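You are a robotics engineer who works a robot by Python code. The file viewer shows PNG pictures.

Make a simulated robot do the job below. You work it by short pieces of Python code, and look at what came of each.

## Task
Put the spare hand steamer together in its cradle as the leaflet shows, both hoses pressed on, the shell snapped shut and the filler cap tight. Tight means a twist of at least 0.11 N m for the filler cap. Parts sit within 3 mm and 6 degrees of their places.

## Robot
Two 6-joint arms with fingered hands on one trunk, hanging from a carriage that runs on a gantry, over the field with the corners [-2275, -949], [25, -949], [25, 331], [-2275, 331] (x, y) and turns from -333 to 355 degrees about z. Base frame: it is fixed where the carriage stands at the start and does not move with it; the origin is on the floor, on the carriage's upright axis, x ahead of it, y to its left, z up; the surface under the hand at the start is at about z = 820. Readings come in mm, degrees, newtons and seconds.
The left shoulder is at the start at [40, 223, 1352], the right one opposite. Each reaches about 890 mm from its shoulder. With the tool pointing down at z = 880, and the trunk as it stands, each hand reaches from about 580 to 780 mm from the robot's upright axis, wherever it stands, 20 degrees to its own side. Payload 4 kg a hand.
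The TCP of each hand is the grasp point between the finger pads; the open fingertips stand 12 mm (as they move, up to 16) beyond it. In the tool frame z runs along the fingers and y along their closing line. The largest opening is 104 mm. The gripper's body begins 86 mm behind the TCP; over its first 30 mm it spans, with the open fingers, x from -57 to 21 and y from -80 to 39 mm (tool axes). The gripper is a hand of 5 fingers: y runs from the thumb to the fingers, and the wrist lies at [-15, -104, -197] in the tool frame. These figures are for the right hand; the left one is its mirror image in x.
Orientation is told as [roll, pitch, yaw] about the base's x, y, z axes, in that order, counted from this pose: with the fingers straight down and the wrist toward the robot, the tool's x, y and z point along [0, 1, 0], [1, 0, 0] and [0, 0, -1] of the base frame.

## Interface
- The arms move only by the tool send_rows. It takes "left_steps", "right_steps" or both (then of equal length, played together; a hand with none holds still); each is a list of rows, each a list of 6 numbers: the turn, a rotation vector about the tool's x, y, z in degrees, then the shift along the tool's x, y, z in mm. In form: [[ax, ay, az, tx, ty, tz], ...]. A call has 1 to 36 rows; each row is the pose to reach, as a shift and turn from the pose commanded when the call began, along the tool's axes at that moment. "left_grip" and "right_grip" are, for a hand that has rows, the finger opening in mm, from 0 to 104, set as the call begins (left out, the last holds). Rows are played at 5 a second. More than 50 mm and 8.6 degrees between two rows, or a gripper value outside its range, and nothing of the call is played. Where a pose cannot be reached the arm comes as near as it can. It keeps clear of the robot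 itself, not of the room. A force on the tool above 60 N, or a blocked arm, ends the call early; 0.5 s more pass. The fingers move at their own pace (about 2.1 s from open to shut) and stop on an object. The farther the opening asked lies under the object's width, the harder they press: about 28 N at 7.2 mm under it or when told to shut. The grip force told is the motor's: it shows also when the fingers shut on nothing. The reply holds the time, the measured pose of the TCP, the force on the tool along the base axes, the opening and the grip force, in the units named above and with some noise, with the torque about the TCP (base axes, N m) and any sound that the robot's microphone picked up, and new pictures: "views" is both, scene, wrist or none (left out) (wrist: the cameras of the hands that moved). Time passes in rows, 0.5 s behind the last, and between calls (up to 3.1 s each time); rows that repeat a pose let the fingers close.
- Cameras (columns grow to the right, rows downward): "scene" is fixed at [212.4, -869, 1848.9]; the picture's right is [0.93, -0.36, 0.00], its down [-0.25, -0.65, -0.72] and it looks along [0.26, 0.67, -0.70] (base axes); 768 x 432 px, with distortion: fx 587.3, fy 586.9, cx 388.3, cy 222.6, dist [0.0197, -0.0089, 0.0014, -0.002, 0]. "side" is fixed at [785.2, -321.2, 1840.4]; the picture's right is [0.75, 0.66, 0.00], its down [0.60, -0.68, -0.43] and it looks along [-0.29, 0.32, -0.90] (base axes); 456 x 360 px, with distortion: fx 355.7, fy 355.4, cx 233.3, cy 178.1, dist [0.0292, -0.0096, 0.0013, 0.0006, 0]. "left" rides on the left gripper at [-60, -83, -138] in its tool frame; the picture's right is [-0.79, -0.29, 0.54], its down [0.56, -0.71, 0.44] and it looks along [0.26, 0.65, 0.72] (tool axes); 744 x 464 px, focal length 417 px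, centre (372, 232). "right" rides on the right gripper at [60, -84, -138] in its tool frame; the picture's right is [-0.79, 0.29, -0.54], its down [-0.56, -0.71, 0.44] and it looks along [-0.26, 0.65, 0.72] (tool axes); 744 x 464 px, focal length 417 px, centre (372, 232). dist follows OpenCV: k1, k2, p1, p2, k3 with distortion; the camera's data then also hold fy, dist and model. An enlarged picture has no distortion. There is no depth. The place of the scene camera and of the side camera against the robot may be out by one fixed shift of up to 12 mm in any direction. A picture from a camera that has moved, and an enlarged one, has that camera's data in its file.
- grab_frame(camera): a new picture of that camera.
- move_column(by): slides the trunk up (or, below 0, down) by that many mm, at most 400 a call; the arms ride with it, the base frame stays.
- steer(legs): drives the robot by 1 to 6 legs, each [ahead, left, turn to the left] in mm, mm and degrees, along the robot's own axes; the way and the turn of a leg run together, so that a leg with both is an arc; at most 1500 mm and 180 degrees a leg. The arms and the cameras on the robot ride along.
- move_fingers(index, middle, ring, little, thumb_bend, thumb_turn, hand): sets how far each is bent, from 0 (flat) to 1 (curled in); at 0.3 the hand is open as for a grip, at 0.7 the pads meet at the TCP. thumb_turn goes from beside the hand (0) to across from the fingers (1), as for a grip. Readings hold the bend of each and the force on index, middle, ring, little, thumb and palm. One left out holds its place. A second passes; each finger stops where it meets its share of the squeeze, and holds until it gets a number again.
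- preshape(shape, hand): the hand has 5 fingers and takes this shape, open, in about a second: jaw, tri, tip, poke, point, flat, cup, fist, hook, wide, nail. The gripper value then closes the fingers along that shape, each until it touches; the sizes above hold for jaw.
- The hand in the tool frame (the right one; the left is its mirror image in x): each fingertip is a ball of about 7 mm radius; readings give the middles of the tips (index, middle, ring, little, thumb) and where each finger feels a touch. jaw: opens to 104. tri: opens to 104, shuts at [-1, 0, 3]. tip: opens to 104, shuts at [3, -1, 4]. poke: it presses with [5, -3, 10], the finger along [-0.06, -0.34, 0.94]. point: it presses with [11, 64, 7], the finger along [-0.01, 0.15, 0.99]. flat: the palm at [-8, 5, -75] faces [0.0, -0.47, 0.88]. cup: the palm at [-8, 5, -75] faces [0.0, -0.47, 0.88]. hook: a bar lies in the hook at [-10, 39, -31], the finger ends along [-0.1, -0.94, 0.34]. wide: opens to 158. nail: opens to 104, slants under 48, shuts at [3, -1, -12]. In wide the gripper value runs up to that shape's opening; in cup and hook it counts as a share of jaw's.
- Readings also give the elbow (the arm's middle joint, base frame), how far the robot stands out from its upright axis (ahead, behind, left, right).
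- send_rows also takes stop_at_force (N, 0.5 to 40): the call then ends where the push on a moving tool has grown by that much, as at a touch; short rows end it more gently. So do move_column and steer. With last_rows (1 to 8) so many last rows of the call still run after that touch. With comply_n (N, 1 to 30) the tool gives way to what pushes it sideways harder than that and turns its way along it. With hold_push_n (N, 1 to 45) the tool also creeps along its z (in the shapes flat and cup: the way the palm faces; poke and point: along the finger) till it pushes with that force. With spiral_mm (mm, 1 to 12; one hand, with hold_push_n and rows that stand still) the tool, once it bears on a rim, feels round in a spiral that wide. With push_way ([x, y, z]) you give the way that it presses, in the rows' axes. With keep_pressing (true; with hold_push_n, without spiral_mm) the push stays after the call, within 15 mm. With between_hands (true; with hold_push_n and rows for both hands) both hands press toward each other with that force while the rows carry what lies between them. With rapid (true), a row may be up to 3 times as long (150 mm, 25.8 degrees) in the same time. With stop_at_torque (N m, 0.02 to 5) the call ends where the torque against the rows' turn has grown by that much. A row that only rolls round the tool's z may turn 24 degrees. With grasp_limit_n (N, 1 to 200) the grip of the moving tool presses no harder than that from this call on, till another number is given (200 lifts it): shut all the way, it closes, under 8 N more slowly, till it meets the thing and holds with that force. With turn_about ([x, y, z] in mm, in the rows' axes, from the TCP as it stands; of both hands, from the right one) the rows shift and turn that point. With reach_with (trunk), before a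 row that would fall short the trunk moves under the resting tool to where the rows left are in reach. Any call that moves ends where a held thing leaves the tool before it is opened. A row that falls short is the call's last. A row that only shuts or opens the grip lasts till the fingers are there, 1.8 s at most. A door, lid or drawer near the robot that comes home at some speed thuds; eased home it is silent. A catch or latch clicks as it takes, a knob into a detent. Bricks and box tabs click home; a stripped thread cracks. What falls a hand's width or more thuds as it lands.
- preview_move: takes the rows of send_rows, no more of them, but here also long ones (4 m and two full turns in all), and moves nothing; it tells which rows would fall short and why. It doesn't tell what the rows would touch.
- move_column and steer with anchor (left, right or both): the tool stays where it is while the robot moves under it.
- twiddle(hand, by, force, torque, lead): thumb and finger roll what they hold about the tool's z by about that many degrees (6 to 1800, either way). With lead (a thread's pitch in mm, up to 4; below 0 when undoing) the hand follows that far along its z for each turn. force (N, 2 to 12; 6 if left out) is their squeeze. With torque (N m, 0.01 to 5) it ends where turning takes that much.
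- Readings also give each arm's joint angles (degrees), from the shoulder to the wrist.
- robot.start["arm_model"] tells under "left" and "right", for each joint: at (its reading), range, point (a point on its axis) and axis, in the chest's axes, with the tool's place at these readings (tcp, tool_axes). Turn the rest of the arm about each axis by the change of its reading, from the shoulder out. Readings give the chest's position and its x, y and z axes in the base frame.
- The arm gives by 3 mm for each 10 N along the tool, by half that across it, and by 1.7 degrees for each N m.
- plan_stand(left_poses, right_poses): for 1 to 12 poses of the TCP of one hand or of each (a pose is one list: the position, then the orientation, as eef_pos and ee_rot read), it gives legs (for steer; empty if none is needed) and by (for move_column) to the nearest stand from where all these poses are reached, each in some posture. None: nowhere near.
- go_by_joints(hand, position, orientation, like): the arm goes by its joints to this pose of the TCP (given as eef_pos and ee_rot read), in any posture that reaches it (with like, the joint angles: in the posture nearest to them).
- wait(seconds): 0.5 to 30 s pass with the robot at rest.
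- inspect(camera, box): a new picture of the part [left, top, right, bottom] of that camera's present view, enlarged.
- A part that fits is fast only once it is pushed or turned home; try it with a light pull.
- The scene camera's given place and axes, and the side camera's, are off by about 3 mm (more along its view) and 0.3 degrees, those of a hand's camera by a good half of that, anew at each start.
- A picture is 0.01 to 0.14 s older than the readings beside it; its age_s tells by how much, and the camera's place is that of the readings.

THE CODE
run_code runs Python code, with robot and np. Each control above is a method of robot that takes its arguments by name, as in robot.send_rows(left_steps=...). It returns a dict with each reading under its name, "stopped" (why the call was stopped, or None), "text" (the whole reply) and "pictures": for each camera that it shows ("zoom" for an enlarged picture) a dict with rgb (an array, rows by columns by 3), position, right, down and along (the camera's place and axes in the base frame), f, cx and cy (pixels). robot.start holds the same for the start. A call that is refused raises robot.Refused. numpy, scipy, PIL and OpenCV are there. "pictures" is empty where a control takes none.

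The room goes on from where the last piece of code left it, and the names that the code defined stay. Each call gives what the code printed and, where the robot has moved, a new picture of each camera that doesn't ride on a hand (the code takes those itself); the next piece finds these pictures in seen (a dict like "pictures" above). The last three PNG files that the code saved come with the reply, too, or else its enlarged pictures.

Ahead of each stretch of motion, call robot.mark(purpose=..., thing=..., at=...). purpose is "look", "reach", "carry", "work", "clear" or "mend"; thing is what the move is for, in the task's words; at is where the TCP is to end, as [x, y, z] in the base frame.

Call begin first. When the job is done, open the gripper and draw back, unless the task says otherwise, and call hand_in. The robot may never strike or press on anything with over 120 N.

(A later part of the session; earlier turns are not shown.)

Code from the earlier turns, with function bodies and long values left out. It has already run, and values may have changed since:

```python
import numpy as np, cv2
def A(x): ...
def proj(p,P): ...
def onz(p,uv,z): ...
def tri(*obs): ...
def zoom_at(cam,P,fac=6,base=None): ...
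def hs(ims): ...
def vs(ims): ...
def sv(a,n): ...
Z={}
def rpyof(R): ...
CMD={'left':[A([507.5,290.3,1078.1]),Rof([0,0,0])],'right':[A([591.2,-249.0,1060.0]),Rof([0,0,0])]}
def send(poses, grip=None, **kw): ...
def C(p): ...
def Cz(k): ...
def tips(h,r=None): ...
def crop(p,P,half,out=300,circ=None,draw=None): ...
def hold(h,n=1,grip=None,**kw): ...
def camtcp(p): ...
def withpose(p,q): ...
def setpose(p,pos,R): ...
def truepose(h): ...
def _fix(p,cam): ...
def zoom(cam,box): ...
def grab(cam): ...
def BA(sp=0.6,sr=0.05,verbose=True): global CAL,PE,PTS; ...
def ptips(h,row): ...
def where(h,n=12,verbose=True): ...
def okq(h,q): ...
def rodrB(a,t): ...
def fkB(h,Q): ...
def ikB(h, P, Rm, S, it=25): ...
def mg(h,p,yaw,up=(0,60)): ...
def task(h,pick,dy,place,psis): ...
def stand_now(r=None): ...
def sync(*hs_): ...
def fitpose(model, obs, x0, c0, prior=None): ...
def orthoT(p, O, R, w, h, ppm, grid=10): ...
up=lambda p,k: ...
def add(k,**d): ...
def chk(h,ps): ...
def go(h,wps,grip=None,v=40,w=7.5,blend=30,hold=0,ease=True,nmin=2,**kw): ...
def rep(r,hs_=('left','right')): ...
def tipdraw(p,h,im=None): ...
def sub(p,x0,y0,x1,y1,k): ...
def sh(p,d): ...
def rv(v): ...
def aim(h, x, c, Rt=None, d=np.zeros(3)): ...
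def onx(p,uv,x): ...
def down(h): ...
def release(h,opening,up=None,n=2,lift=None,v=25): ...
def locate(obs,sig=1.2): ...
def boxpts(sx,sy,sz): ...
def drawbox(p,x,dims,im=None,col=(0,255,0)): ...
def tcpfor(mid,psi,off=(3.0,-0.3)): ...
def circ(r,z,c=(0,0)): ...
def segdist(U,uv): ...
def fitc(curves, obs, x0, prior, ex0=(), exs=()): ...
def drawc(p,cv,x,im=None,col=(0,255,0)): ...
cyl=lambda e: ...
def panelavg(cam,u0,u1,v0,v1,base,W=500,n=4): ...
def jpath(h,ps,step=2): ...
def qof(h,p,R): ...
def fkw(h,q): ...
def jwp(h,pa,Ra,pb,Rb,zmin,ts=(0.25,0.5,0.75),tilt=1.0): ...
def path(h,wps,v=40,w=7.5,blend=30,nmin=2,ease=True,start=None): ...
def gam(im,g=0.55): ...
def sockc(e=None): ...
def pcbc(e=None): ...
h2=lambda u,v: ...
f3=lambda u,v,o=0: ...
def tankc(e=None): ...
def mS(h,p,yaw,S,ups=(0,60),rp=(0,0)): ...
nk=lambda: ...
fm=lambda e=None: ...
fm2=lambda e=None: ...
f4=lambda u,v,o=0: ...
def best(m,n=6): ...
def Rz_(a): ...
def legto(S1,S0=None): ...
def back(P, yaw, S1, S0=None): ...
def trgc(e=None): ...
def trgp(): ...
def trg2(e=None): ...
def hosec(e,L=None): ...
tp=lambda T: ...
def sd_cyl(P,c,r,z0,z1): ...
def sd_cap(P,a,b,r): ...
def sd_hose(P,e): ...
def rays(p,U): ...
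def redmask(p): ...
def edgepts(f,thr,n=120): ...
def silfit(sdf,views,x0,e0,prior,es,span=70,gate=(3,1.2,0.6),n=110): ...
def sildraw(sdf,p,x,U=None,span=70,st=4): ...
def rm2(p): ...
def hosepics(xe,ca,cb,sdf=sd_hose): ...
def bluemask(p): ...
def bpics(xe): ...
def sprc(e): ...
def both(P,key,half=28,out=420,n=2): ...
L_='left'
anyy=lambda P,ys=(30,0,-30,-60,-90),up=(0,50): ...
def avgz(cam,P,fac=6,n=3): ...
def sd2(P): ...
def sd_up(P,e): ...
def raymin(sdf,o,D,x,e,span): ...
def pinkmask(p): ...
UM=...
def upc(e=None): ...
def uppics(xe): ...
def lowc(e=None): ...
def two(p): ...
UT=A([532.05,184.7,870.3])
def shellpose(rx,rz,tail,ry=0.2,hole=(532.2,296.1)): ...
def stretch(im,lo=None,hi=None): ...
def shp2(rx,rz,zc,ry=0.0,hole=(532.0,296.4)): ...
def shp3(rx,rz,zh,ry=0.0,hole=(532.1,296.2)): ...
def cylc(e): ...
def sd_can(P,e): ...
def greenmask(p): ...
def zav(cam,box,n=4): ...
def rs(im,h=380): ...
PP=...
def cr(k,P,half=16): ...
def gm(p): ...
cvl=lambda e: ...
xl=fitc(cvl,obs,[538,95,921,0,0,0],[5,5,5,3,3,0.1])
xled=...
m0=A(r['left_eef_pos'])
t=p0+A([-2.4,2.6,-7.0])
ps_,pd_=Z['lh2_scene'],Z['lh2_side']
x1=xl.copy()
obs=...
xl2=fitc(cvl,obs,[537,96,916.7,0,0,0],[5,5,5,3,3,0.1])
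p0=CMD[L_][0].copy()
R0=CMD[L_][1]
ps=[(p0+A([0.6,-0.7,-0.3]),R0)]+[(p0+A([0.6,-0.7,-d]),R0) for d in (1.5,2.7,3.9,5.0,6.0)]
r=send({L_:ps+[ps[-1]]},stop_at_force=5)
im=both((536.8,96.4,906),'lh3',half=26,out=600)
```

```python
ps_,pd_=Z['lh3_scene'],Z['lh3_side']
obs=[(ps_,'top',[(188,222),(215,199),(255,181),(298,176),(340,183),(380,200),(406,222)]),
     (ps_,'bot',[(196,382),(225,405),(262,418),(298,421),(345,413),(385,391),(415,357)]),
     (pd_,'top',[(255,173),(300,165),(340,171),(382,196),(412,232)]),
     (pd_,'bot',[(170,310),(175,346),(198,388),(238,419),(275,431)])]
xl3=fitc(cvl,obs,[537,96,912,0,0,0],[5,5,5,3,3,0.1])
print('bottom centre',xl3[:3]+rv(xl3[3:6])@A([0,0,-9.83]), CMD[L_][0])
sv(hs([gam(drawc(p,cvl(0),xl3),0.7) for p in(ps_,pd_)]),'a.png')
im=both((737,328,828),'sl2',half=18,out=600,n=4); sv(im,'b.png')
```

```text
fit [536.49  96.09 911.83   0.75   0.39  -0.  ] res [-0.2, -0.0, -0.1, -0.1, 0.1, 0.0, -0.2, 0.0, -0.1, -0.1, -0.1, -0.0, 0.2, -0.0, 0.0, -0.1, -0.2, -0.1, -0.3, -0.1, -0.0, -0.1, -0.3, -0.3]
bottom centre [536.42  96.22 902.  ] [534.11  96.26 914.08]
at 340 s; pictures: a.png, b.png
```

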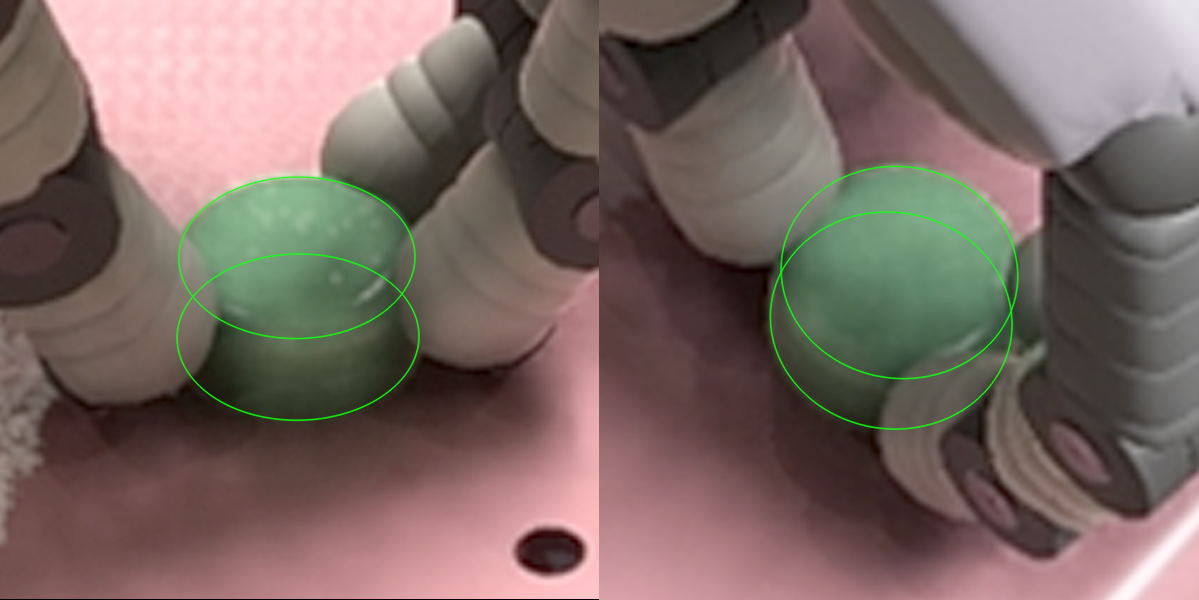

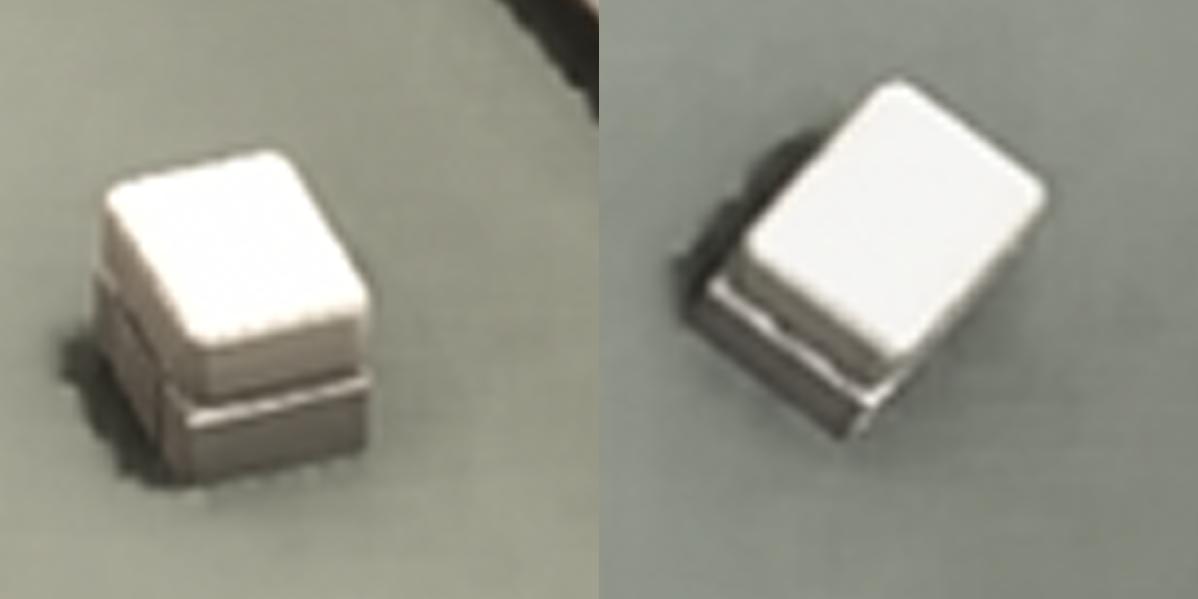

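```python
a,b=Z['sl2_scene'],Z['sl2_side']
cs=[(100,191),(278,146),(374,304),(198,350)]; cd=[(296,72),(453,195),(299,366),(138,245)]
Pt=[]
for u,v in zip(cs,cd):
    X,e=tri((a,u),(b,v)); print(np.round(X,1),e); Pt.append(X)
Pt=A(Pt); c=Pt.mean(0); print('centre',c)
for i in range(4):
    d=Pt[(i+1)%4]-Pt[i]; print(np.round(np.linalg.norm(d),1),np.round(np.degrees(np.arctan2(d[1],d[0])),1))
for p,uv in((a,cs),(b,cd)):
    Q=A([onz(p,u,c[2]) for u in uv]); print(np.round(Q.mean(0),1),[ (round(float(np.linalg.norm(Q[(i+1)%4]-Q[i])),1),round(float(np.degrees(np.arctan2(*(Q[(i+1)%4]-Q[i])[1::-1]))),1)) for i in range(4)])
print(tri((a,(366,453)),(b,(250,440))), onz(a,(190,484),819.5),onz(a,(366,453),819.5),onz(b,(85,320),819.5),onz(b,(250,440),819.5))
s=C(grab('scene')); d=C(grab('side'))
# leaflet corners
k=0.5
L={'bl':((830*k,292*k),None),'br':((986*k,475*k),(772/2.5,658/2.5)),'tr':((1127*k,268*k),(988/2.5,700/2.5))}
for n,(u,v) in L.items():
    print(n, onz(s,u,820) if v is None else tri((s,u),(d,v)))
```

```text
[728.5 339.  830.7] [0.1, 0.1]
[740.  338.1 831.3] [0.2, 0.2]
[739.5 322.3 831.1] [0.1, 0.1]
[728.  322.6 830.9] [0.2, 0.2]
centre [733.98 330.51 831.03]
11.5 -4.4
15.9 -91.8
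11.5 178.4
16.4 88.2
[734.  330.5 831. ] [(11.7, 1.0), (16.3, -91.9), (11.5, -178.4), (16.4, 88.6)]
[734.  330.5 831. ] [(11.7, -3.9), (15.9, -92.0), (11.7, 177.7), (16.2, 87.8)]
(array([739.66, 323.58, 819.01]), [0.2, 0.2]) [728.47 323.87 819.5 ] [739.47 322.83 819.5 ] [727.63 323.65 819.5 ] [739.58 323.42 819.5 ]
bl [767.42 397.14 820.  ]
br (array([802.47, -14.48, 818.56]), [1.0, 1.0])
tr (array([ 949.13,   -3.1 , 1082.27]), [1.0, 1.0])
at 340 s; pictures: none, as the robot has not moved
```

```python
p=C(zoom_at('scene',(545,96,960),4)); im=np.asarray(p['rgb']).astype('uint8').copy()
T0=CMD[L_][0]+A([1,0,0])
for yy in (20,40,60):
    U=proj(p,A([T0+A([yy,-8,z]) for z in(-12,130)])); cv2.line(im,tuple(U[0].astype(int)),tuple(U[1].astype(int)),(0,255,0),1,cv2.LINE_AA)
for z in (0,30,60,90):
    U=proj(p,A([T0+A([yy,-8,z]) for yy in(0,70)])); cv2.line(im,tuple(U[0].astype(int)),tuple(U[1].astype(int)),(0,255,255),1,cv2.LINE_AA)
sv(cv2.resize(im,None,fx=1.6,fy=1.6,interpolation=cv2.INTER_CUBIC),'a.png')
print(UT if np.size(UT)<10 else np.shape(UT), type(UM), np.shape(UM))
p=C(Z['all_d']) if False else None
im=both((531.2,179.7,904),'st',half=9,out=600,n=5); sv(im,'b.png')
```

```text
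[532.05 184.7  870.3 ] <class 'dict'> ()
at 340 s; pictures: a.png, b.png
```

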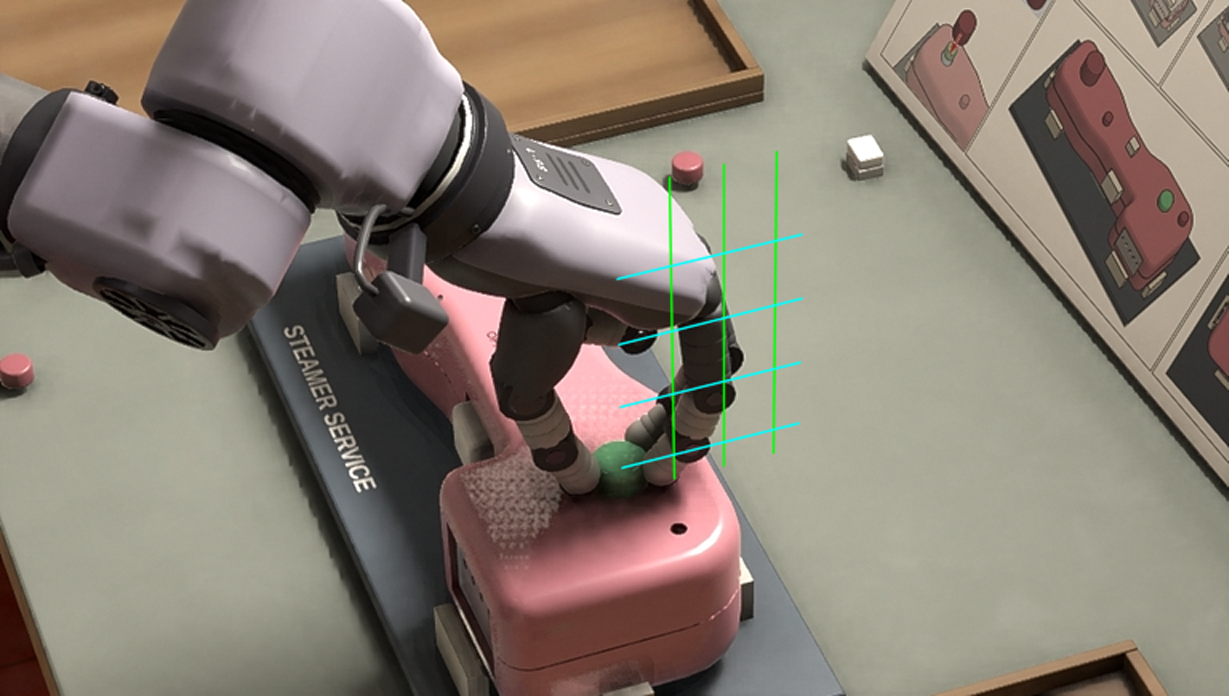

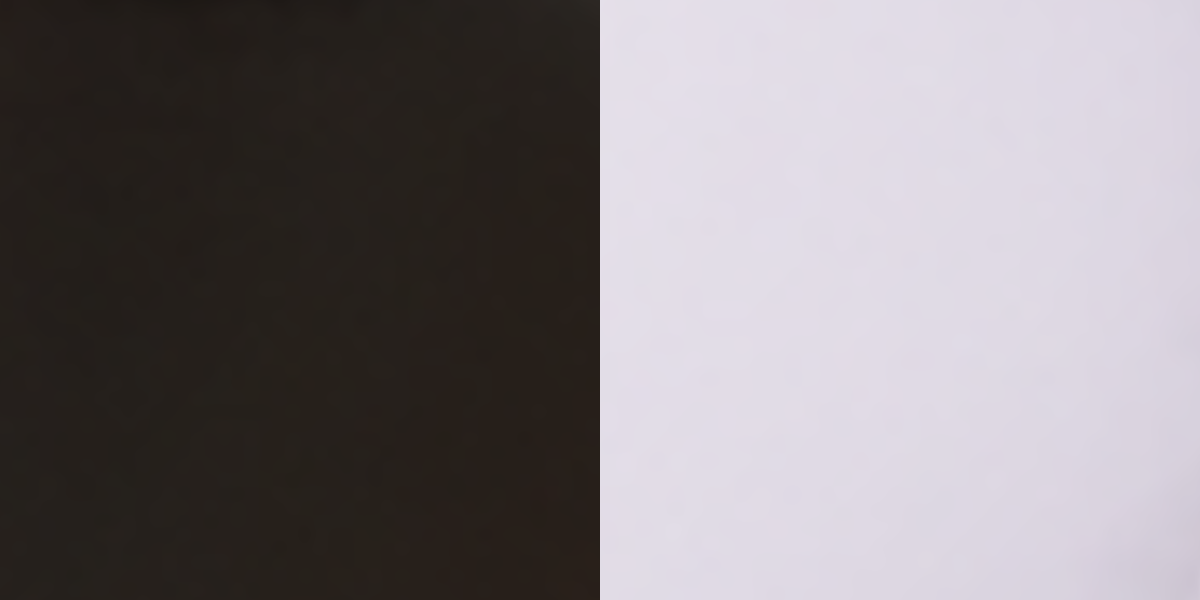

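```python
for uv in [(866,62),(960,168),(1100,328),(1229,474)]:
    print(np.round(onz(p0_:=C(zoom_at('scene',(545,96,960),4)),A(uv)/1.6,821),1))
a=C(avgz('scene',(790,330,860),6)); b=C(avgz('side',(790,330,860),6))
sv(hs([cv2.resize(a['rgb'],(1152,652)),cv2.resize(b['rgb'],(826,652))]),'a.png'); Z['lf_s']=a; Z['lf_d']=b
print(UM.keys())
```

```text
[763.6 400.3 821. ]
[772.5 313.7 821. ]
[784.  193.5 821. ]
[794.1  93.2 821. ]
dict_keys(['big', 'h1', 'stub', 'led', 'h2'])
at 340 s; pictures: a.png
```

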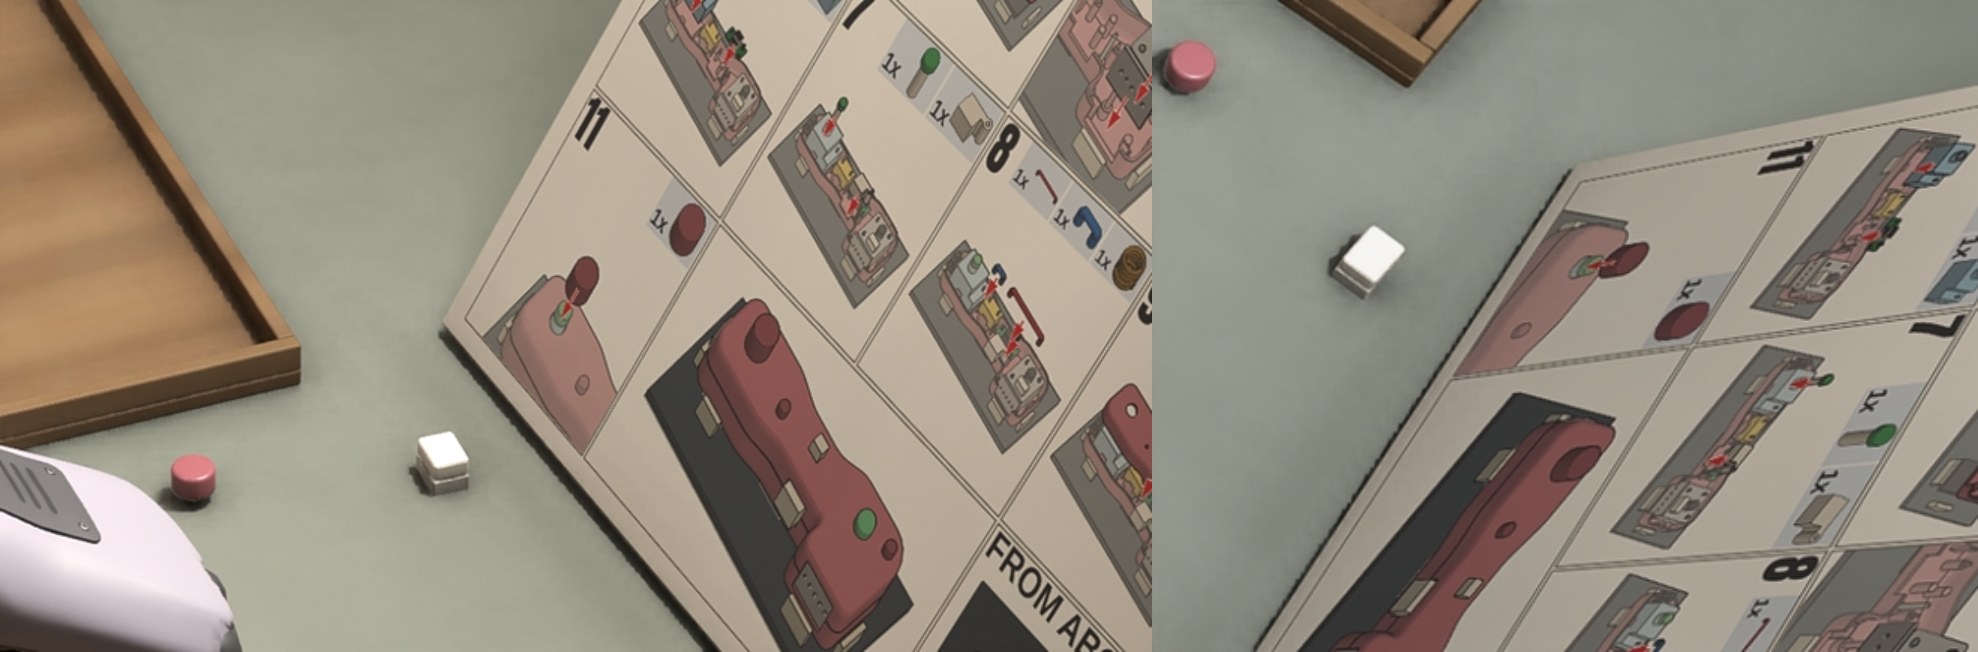

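```python
ks=1152/a['rgb'].shape[1]; kd=826/b['rgb'].shape[1]
prs=[((465,320),(1578,182)),((583,456),(1450,380)),((719,220),(1691,347)),((597,90),(1824,135)),((858,363),(1555,569)),((1008,113),(1945,315)),((442,328),(1571,169))]
Q=[]
for u,v in prs[:5]+prs[6:]:
    X,e=tri((a,A(u)/ks),(b,(A(v)-[1152,0])/kd)); print(np.round(X,1),e); Q.append(X)
Q=A(Q); co=np.linalg.lstsq(np.c_[np.ones(len(Q)),Q[:,1]-330,Q[:,2]-820],Q[:,0],rcond=None)[0]; print(co)
LF=lambda y,z: co[0]+co[1]*(y-330)+co[2]*(z-820)
for yy,zz,dx in[(340,824,27),(340,832,38),(340,852,48),(340,880,46),(385,860,48),(385,900,42)]: print(yy,zz,round(LF(yy,zz)-(732.5+dx),1))
# steamer heading from the cradle's base plate (side camera)
print({k:np.round(v,1) for k,v in UM.items()})
```

```text
[766.3 390.3 831.2] [0.2, 0.2]
[773.  310.2 832.1] [0.3, 0.3]
[816.4 314.3 907.3] [0.4, 0.4]
[810.4 394.7 905.9] [0.7, 0.7]
[824.  234.3 907.8] [0.2, 0.2]
[762.1 398.5 823.3] [0.0, 0.0]
[764.67  -0.08   0.59]
340 824 6.8
340 832 0.5
340 852 2.2
340 880 20.6
385 860 3.5
385 900 33.0
{'big': array([  0.1, 111.7,  30.9]), 'h1': array([-11.9,  47.1,  31.2]), 'stub': array([ 0., -5., 36.]), 'led': array([  5.2, -88.4,  34.3]), 'h2': array([  16.2, -121.1,   31.3])}
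at 340 s; pictures: none, as the robot has not moved
```

```python
p0,R0=CMD[L_]
robot.mark(purpose='clear',thing='green lens',at=[float(p0[0]),float(p0[1]),940.0])
r=release(L_,28,up=0.3,n=2,lift=(0,0,16),v=12)
sl_t=tcpfor([734.0,330.5,832.6],-1.8,off=(1.4,0.9)); print(sl_t)
wps=[((545,115,945),[0,0,0]),((sl_t[0]-25,sl_t[1]-25,945),[0,0,-1.8]),((sl_t[0]-2,sl_t[1],925),[0,0,-1.8])]
ps=path(L_,wps,v=42,blend=[20,25]); jpath(L_,ps,2)
robot.mark(purpose='reach',thing='white slider',at=[float(v) for v in sl_t])
r=go(L_,wps,grip=19,v=42,blend=[20,25])
im=both((536.6,96.4,907),'lend',half=20,out=500); sv(im,'a.png')
```

```text
left t 342.3 pos [533.9  95.9 929.2] rot [ 0.1  0.1 -0.1] d [-0.21 -0.36 -1.18] F [ 0.5 -0.1 -0.2] T [ 0.02 -0.01  0.03] open 26.0 ff [0.0, 0.1, 0.0, 0.0, 0.0, 0.0]
[733.06 329.13 832.6 ]
1 [541. 107. 939.] 0 [ 17.   1.  77. -29. -71.  54.] 0.0 24
3 [583. 160. 945.] 0 [ 16.   9.  79. -19. -71.  51.] 0.0 32
5 [633. 217. 945.] -1 [ 14.  19.  78.  -9. -67.  50.] 0.0 42
7 [683. 275. 945.] -2 [ 15.  28.  72.   1. -61.  47.] 0.0 51
9 [724. 321. 931.] -2 [ 17.  33.  61.   7. -53.  42.] 0.0 56
10 [731. 329. 925.] -2 [ 19.  33.  57.   8. -51.  41.] 0.0 55
left t 344.8 pos [731.7 328.6 924.6] rot [-0.1  0.  -1.6] d [ 0.64 -0.53 -0.4 ] F [ 0.1 -0.5  0.5] T [ 0.    0.   -0.02] open 18.3 ff [0.0, 0.0, 0.1, 0.0, 0.0, 0.0]
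at 345 s; pictures: scene, side, a.png
```

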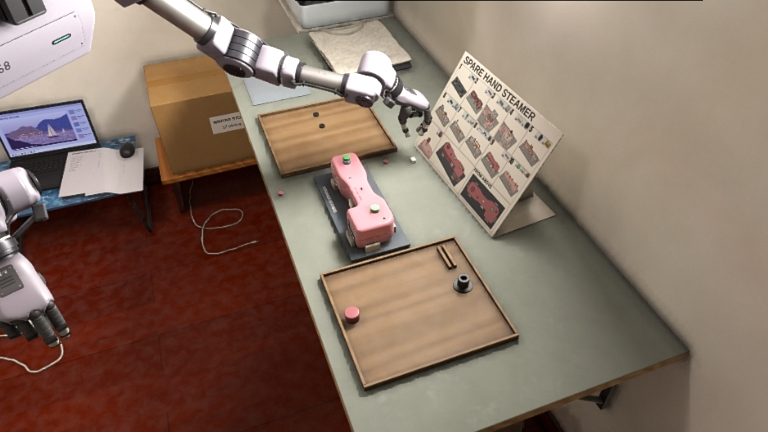

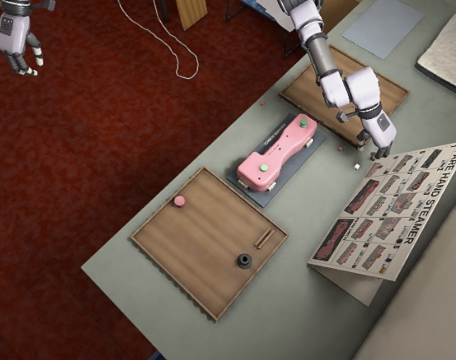

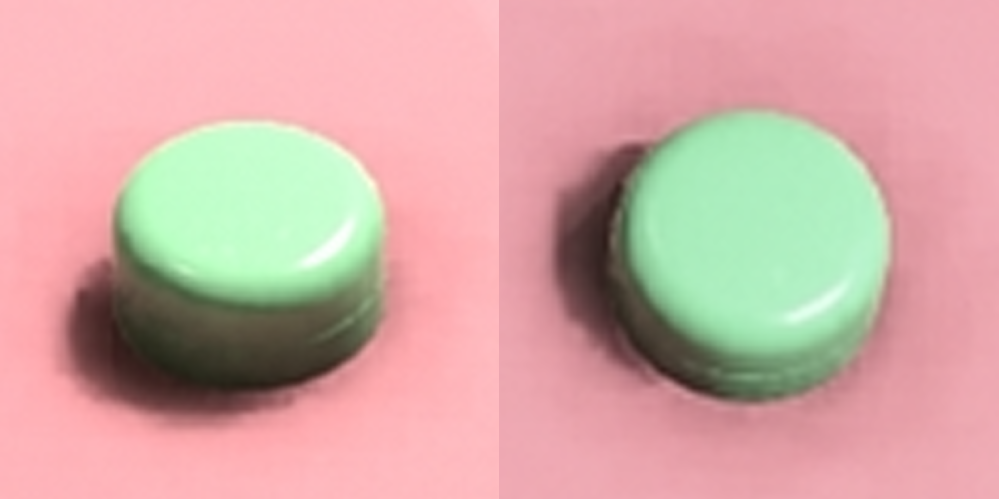

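```python
ims=[]
for n in('stub','h1','h2'):
    ims.append(both(PP[n],'g_'+n,half=8,out=320,n=5))
im=vs([np.asarray(i)[:318,:636] for i in ims]).copy()
for j in range(3):
    for k in range(2): cv2.drawMarker(im,(160+320*k,160+318*j),(0,255,255),cv2.MARKER_CROSS,10,1)
sv(im,'a.png')
robot.mark(purpose='reach',thing='white slider',at=[float(v) for v in sl_t])
r=robot.move_column(by=-68); rep(r); sync(); print(CMD[L_][0],rpyof(CMD[L_][1]),stand_now())
im=both((742,330,845),'slh',half=48,out=800); sv(im,'b.png')
```

```text
left t 346.2 pos [732.6 327.6 855.9] rot [-0.1  0.1 -2. ] d [  1.54  -1.53 -69.1 ] F [ 0.3 -0.8 -0.2] T [-0.02  0.02  0.04] open 18.3 ff [0.0, 0.1, 0.1, 0.1, 0.0, 0.0]
right t 346.2 pos [ -93.  -152.3 1003.8] rot [  0.    0.  -70.8] d [ -0.    -0.62 -66.18] F [ 0.1  0.1 -0.2] T [0.03 0.05 0.  ] open 23.0 ff [0.1, 0.1, 0.1, 0.0, 0.0, 0.0]
where left [732.53 328.81 855.96] [ 0.03 -0.04 -1.85] was [731.06 329.13 925.  ] read [732.6 327.6 855.9] rms 0.27 tips [[-7.0, 16.8, 3.9], [10.1, 16.0, 4.0], [-0.1, -17.9, 3.0]]
where right [ -93.1  -151.4  1002.13] [  0.06   0.03 -70.78] was [ -93.   -151.68 1069.98] read [ -93.  -152.3 1003.8] rms 0.28 tips [[6.9, 17.2, 4.0], [-10.1, 18.2, 3.0], [-0.0, -18.1, 1.9]]
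[732.53 328.81 855.96] [ 0.03 -0.04 -1.85] [-90.0, 308.6, -49.94499623936173, 1368.1]
at 346 s; pictures: scene, side, a.png, b.png
```

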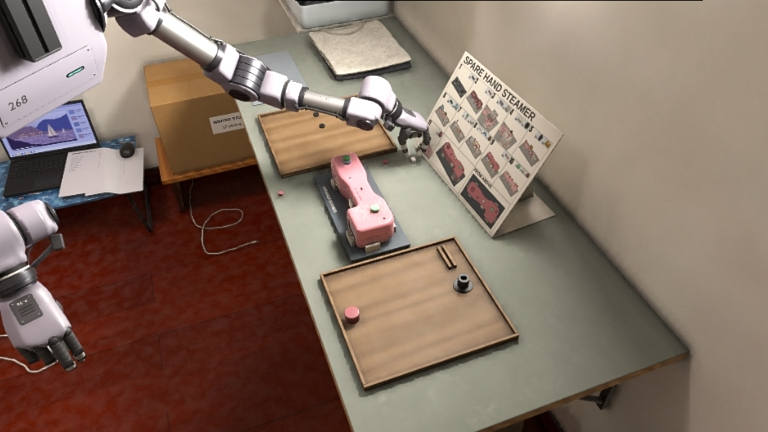

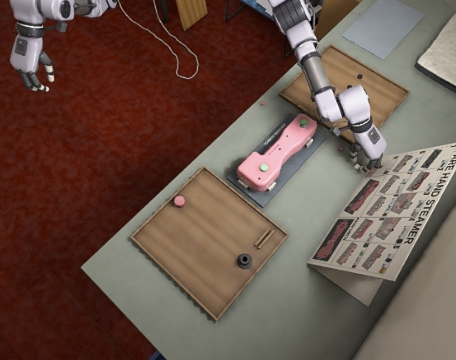

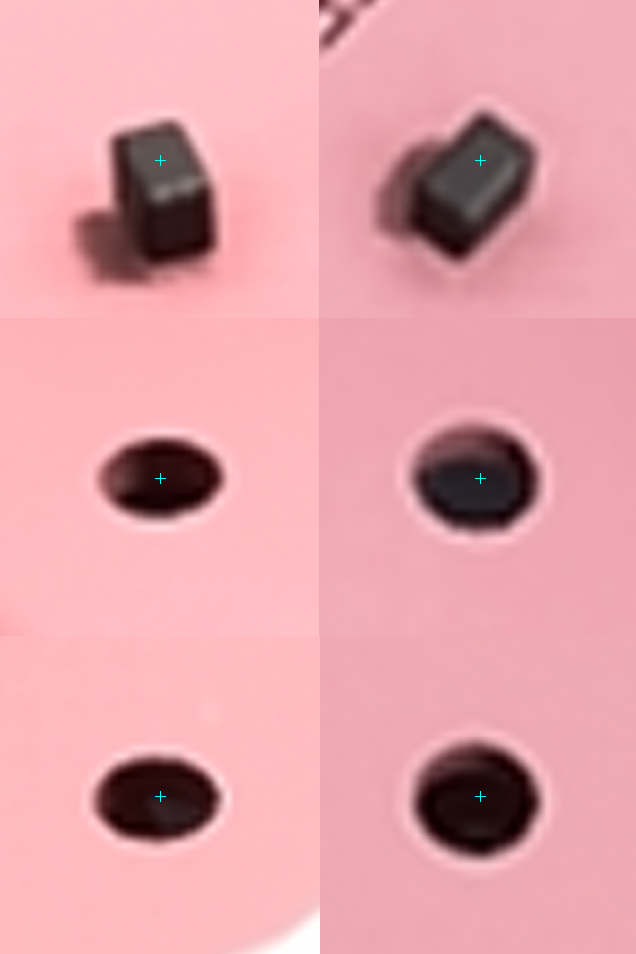

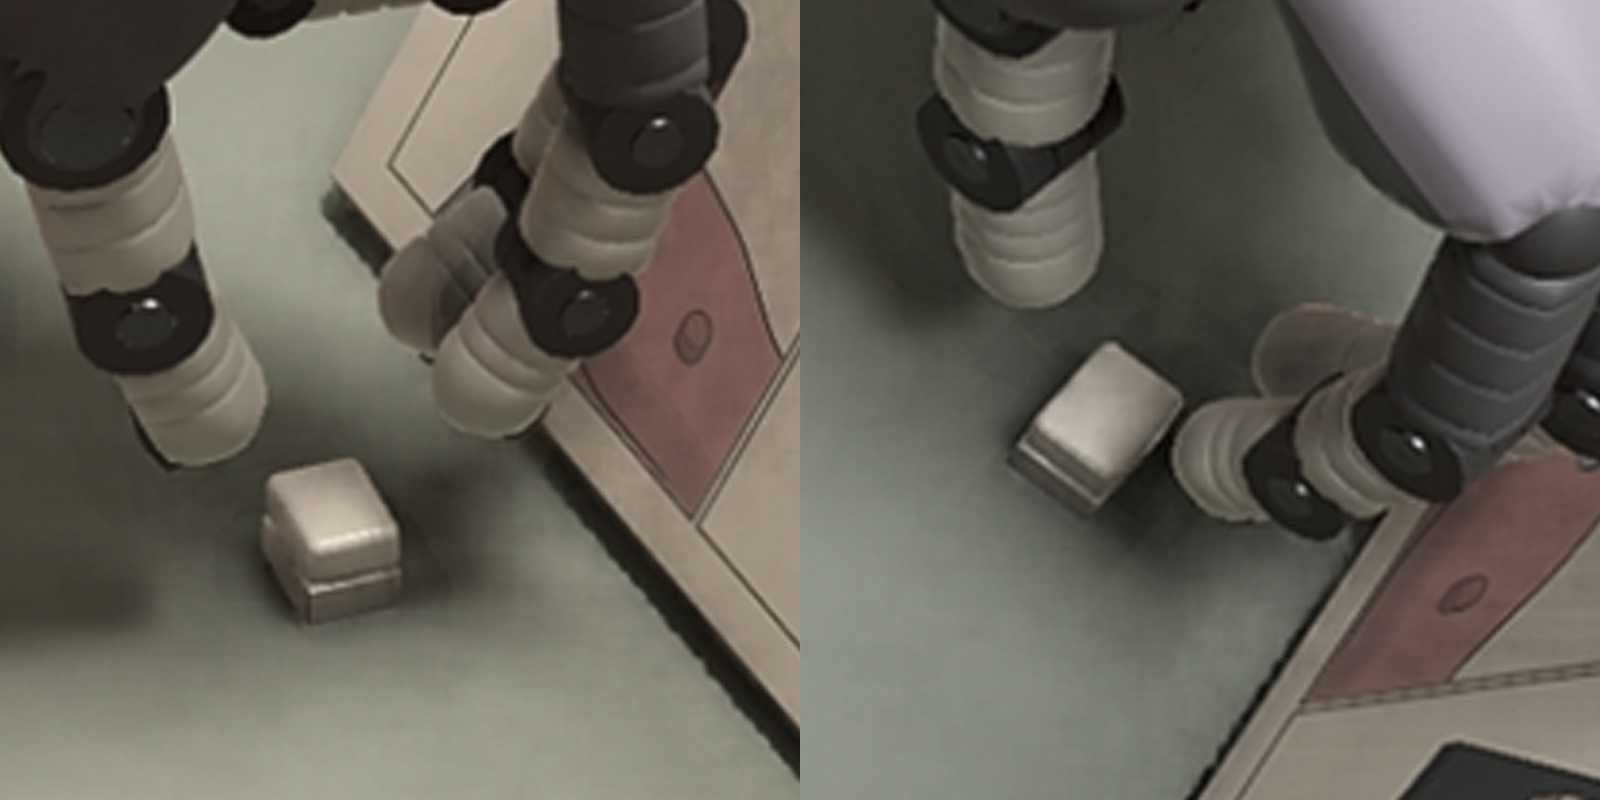

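```python
a,b=Z['slh_scene'],Z['slh_side']
pr={'itip':((492,380),(430,460)),'mtip':((437,292),(510,360)),'ttip':((207,403),(228,246)),'dip':((586,308),(493,490)),'pip':((657,140),(602,452))}
W={}
for n,(u,v) in pr.items():
    X,e=tri((a,u),(b,v)); W[n]=X; print(n,np.round(X,1),e,'tool',np.round(CMD[L_][1].T@(X-CMD[L_][0]),1))
nrm=A([1,-co[1],-co[2]]); nrm/=np.linalg.norm(nrm)
for n,rr in(('dip',7),('pip',8),('itip',7)):
    for dy in(8,25):
        X=W[n]+A([0,dy if n!='itip' else dy-8,-23.3]); print(n,dy,'gap',round((LF(X[1],X[2])-X[0])*nrm[0]-rr,1))
```

```text
itip [749.5 320.1 853.1] [0.1, 0.1] tool [-8.1 17.2  2.9]
mtip [749.4 336.9 854.4] [0.2, 0.2] tool [ 8.7 16.6  1.6]
ttip [715.8 327.9 853.6] [0.4, 0.4] tool [ -1.4 -16.7   2.4]
dip [757.7 312.5 867. ] [0.3, 0.3] tool [-15.5  25.7 -11. ]
pip [764.7 309.4 891.5] [0.1, 0.1] tool [-18.4  32.8 -35.5]
dip 8 gap 11.6
dip 25 gap 10.5
pip 8 gap 17.1
pip 25 gap 16.0
itip 8 gap 11.7
itip 25 gap 10.6
at 346 s; pictures: none, as the robot has not moved
```

```python
p0=CMD[L_][0].copy(); t=p0+A([1.2,2.0,0]); t[2]=832.0
r=go(L_,[((t[0],t[1],847),[0,0,-1.8]),(t,[0,0,-1.8])],v=6,blend=4,stop_at_force=3)
im=both((736,330,830),'slg',half=32,out=800); sv(im,'b.png')
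```

```text
left t 348.1 pos [734.7 331.1 831.6] rot [-0.1  0.  -2.1] d [ 0.97  0.29 -0.4 ] F [-1.  -0.1  0.9] T [ 0.04  0.   -0.02] open 18.3 ff [0.0, 0.5, 0.0, 0.1, 0.3, 0.0]
   >  {'left_touch': [None, [10.7, 37.9, -2.1], None, None, [-3.8, -20.0, 12.8]]}
at 348 s; pictures: scene, side, b.png
```

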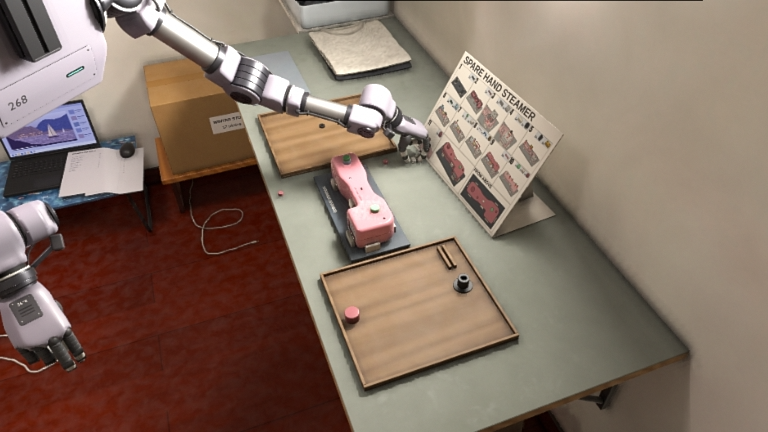

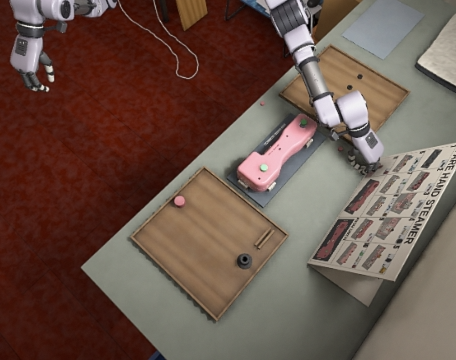

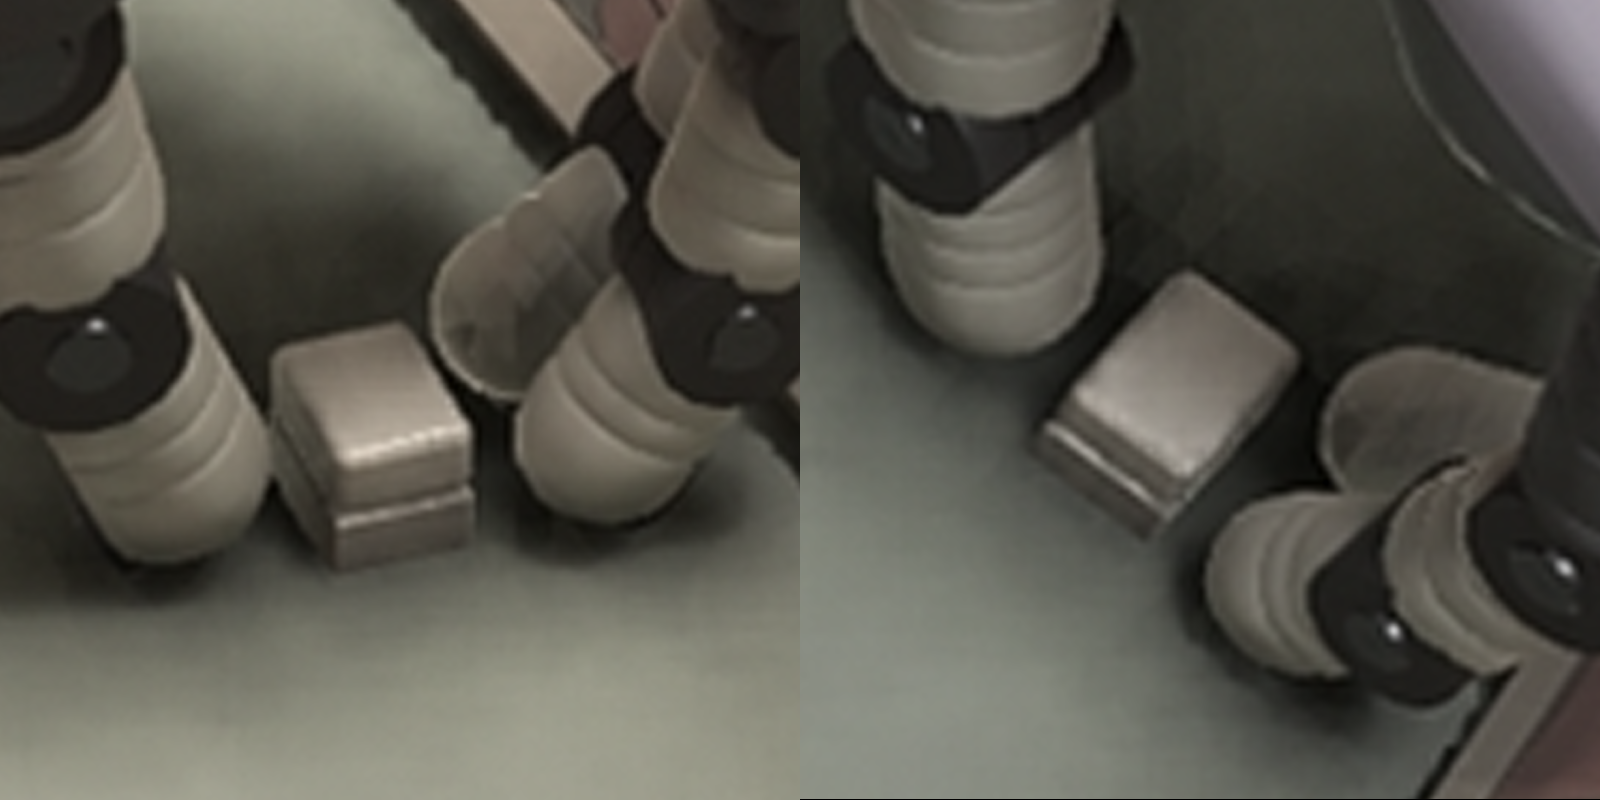

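```python
p0,R0=CMD[L_]
r=send({L_:[(p0+A([0,0,0.3]),R0)]*4},grip=0,grasp_limit_n=13)
print(r['left_fingertips'])
im=both((735,330,828),'slg2',half=26,out=700); sv(im,'b.png')
```

```text
left t 349.4 pos [734.7 331.5 831.5] rot [-0.1  0.  -2.1] d [ 0.97  0.69 -0.8 ] F [ 0.1 -0.3 -0.2] T [-0.01 -0.02 -0.04] open 9.0 ff [6.5, 5.0, 0.0, 0.0, 11.1, 0.0]
   >  {'left_mean force': [0.3, 0.41, 0.71], 'left_touch': [[-6.4, 6.4, 5.1], [6.8, 7.2, 3.0], None, None, [0.7, -5.5, 3.3]]}
[[-5.6, 9.5, 4.3], [9.7, 10.2, 2.3], [25.6, -6.4, -59.6], [41.9, -9.7, -65.4], [-0.5, -11.3, 2.0]]
at 349 s; pictures: scene, side, b.png
```

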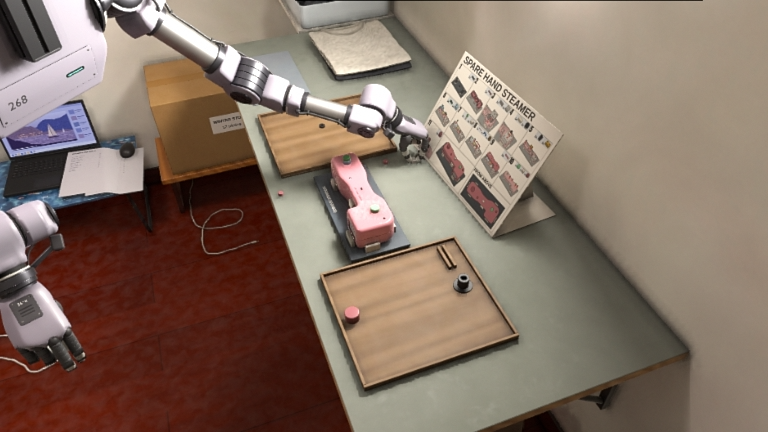

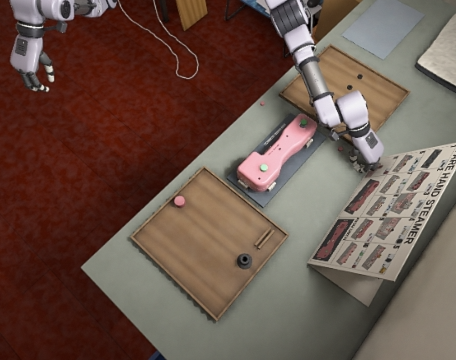

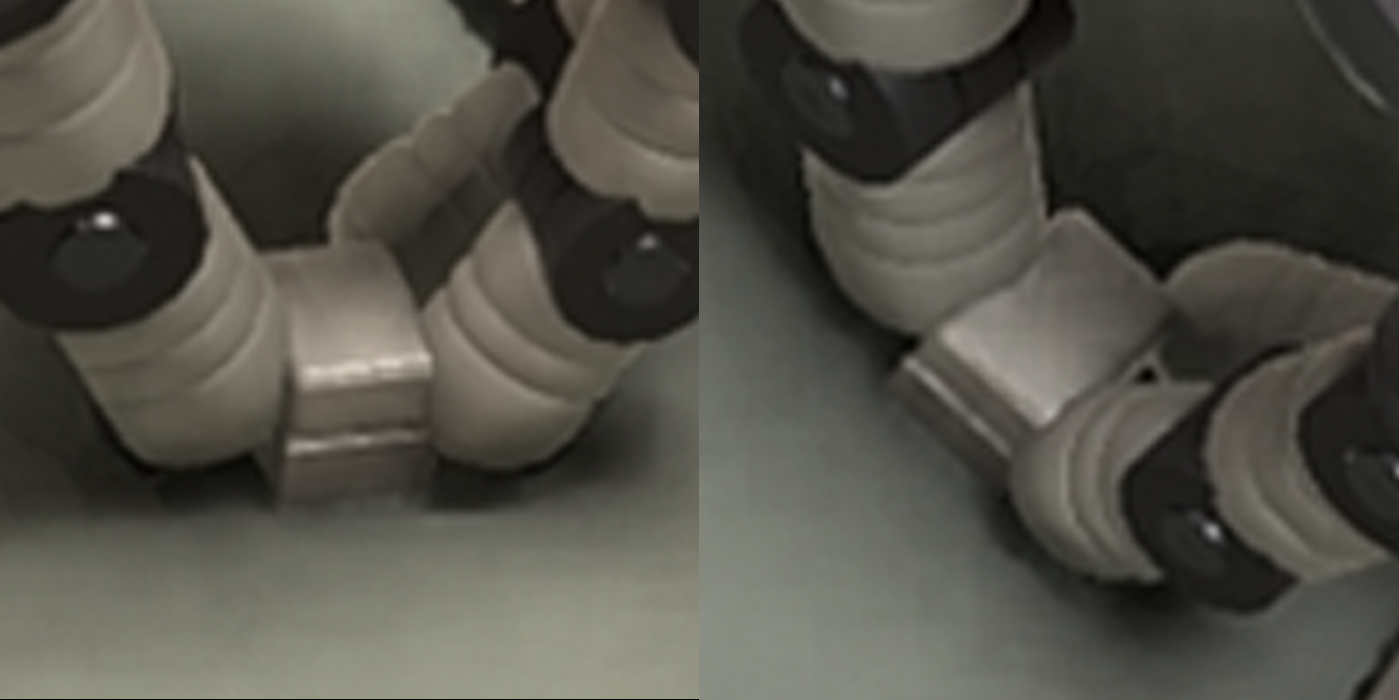

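```python
a0,b0=Z['sl2_scene'],Z['sl2_side']; c0=A([734.0,330.5,831.0]); Rs0=Rz_(-1.8)
SL={'A':A([-5.8,8.1,0]),'B':A([5.8,8.1,0]),'C':A([5.8,-8.1,0]),'D':A([-5.8,-8.1,0])}
for n,(u,v) in {'Dm':((186,417),(110,285)),'Cm':((369,382),(270,405)),'Db':((190,484),(85,320)),'Cb':((366,453),(250,440))}.items():
    X,e=tri((a0,u),(b0,v)); SL[n]=Rs0.T@(X-c0); print(n,np.round(SL[n],1),e)
SLc=lambda e=0:SL
SLd={'t':A([SL[k] for k in 'ABCDA']),'m':A([SL[k] for k in('Dm','Cm','Cb','Db','Dm')])}
a,b=Z['slg2_scene'],Z['slg2_side']
obs=[(a,'D',[(296,385)]),(a,'C',[(433,372)]),(a,'B',[(385,240)]),(a,'Dm',[(287,447)]),(a,'Cm',[(430,436)]),(a,'Db',[(278,503)]),
     (b,'A',[(368,205)]),(b,'B',[(480,308)]),(b,'C',[(342,432)]),(b,'D',[(236,335)]),(b,'Dm',[(205,362)]),(b,'Db',[(188,388)])]
xs=fitc(SLc,obs,[734,330.5,831,0,0,-3],[5,5,5,8,8,10])
sv(hs([drawc(p,SLd,xs,gam(p['rgb'],0.7).astype('uint8').copy()) for p in(a,b)]),'a.png')
print(CMD[L_][0],rpyof(CMD[L_][1]))
```

```text
Dm [-6.  -7.7 -5.6] [0.1, 0.1]
Cm [ 5.7 -7.6 -6. ] [0.0, 0.0]
Db [ -5.9  -7.9 -10.3] [0.2, 0.2]
Cb [  5.9  -6.7 -12. ] [0.2, 0.2]
fit [734.21 330.8  830.79  -0.56   2.37  -6.63] res [-0.3, 0.4, 0.7, -0.1, -0.2, 0.2, -0.3, 0.1, 0.3, -0.3, 0.2, -0.1, 0.1, -0.2, 0.7, 0.0, 0.5, 0.4, -0.6, -0.4, -0.1, -0.3, -0.6, 0.0]
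[733.73 330.81 832.3 ] [ 0.   0.  -1.8]
at 349 s; pictures: a.png
```

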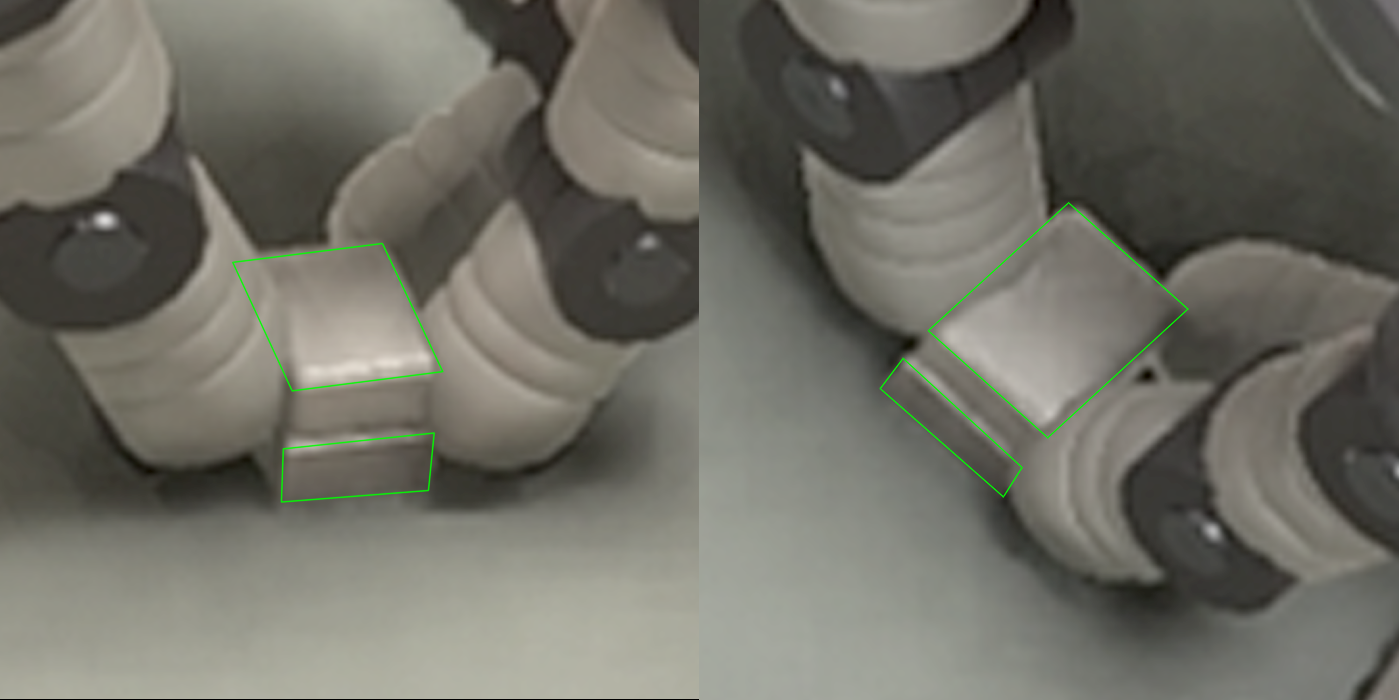

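```python
xs0=xs.copy(); xs0[3:5]=0
tp,tR=aim(L_,xs0,(531.2,179.7,922.5),Rz_(0.2)); tp+=A([-0.8,0.6,0]); print(tp,rpyof(tR))
p0=CMD[L_][0]
wps=[(p0+A([-3,0,24]),None),((680,280,925),[0,0,1]),((tp[0]+25,tp[1]+8,940),tR),((tp[0],tp[1],936),tR),(tp,tR)]
ps=path(L_,wps,v=36,blend=[14,40,12,6]); jpath(L_,ps,2)
robot.mark(purpose='carry',thing='white slider',at=[float(v) for v in tp])
r=go(L_,wps,v=36,blend=[14,40,12,6],hold=1)
im=both((531.2,179.7,912),'sh1',half=22,out=700,n=3); sv(gam(im,0.8),'b.png')
```

```text
[529.92 180.26 924.01] [0.   0.   5.03]
1 [732. 331. 846.] -2 [ 20.  32.  53.   8. -47.  40.] 0.0 51
3 [704. 305. 892.] 0 [ 15.  33.  70.   6. -61.  46.] 0.0 54
5 [661. 267. 926.] 2 [ 13.  29.  83.   0. -73.  51.] 0.0 42
7 [607. 227. 934.] 3 [ 12.  20.  91.  -9. -80.  53.] 0.0 35
9 [552. 188. 939.] 5 [ 12.  10.  96. -20. -85.  53.] 0.0 30
11 [530. 180. 924.] 5 [ 10.   6.  96. -23. -84.  53.] 0.2 29
left t 352.2 pos [531.3 179.6 925.2] rot [ 0.  -0.1  5. ] d [ 1.38 -0.66  1.19] F [-0.8 -0.1  0.4] T [-0.03  0.01  0.  ] open 8.9 ff [6.7, 4.9, 0.0, 0.0, 11.3, 0.0]
   >  {'left_touch': [[-5.6, 5.0, 4.1], [7.3, 7.6, 3.2], None, None, [0.0, -6.5, 3.1]]}
at 352 s; pictures: scene, side, b.png
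```

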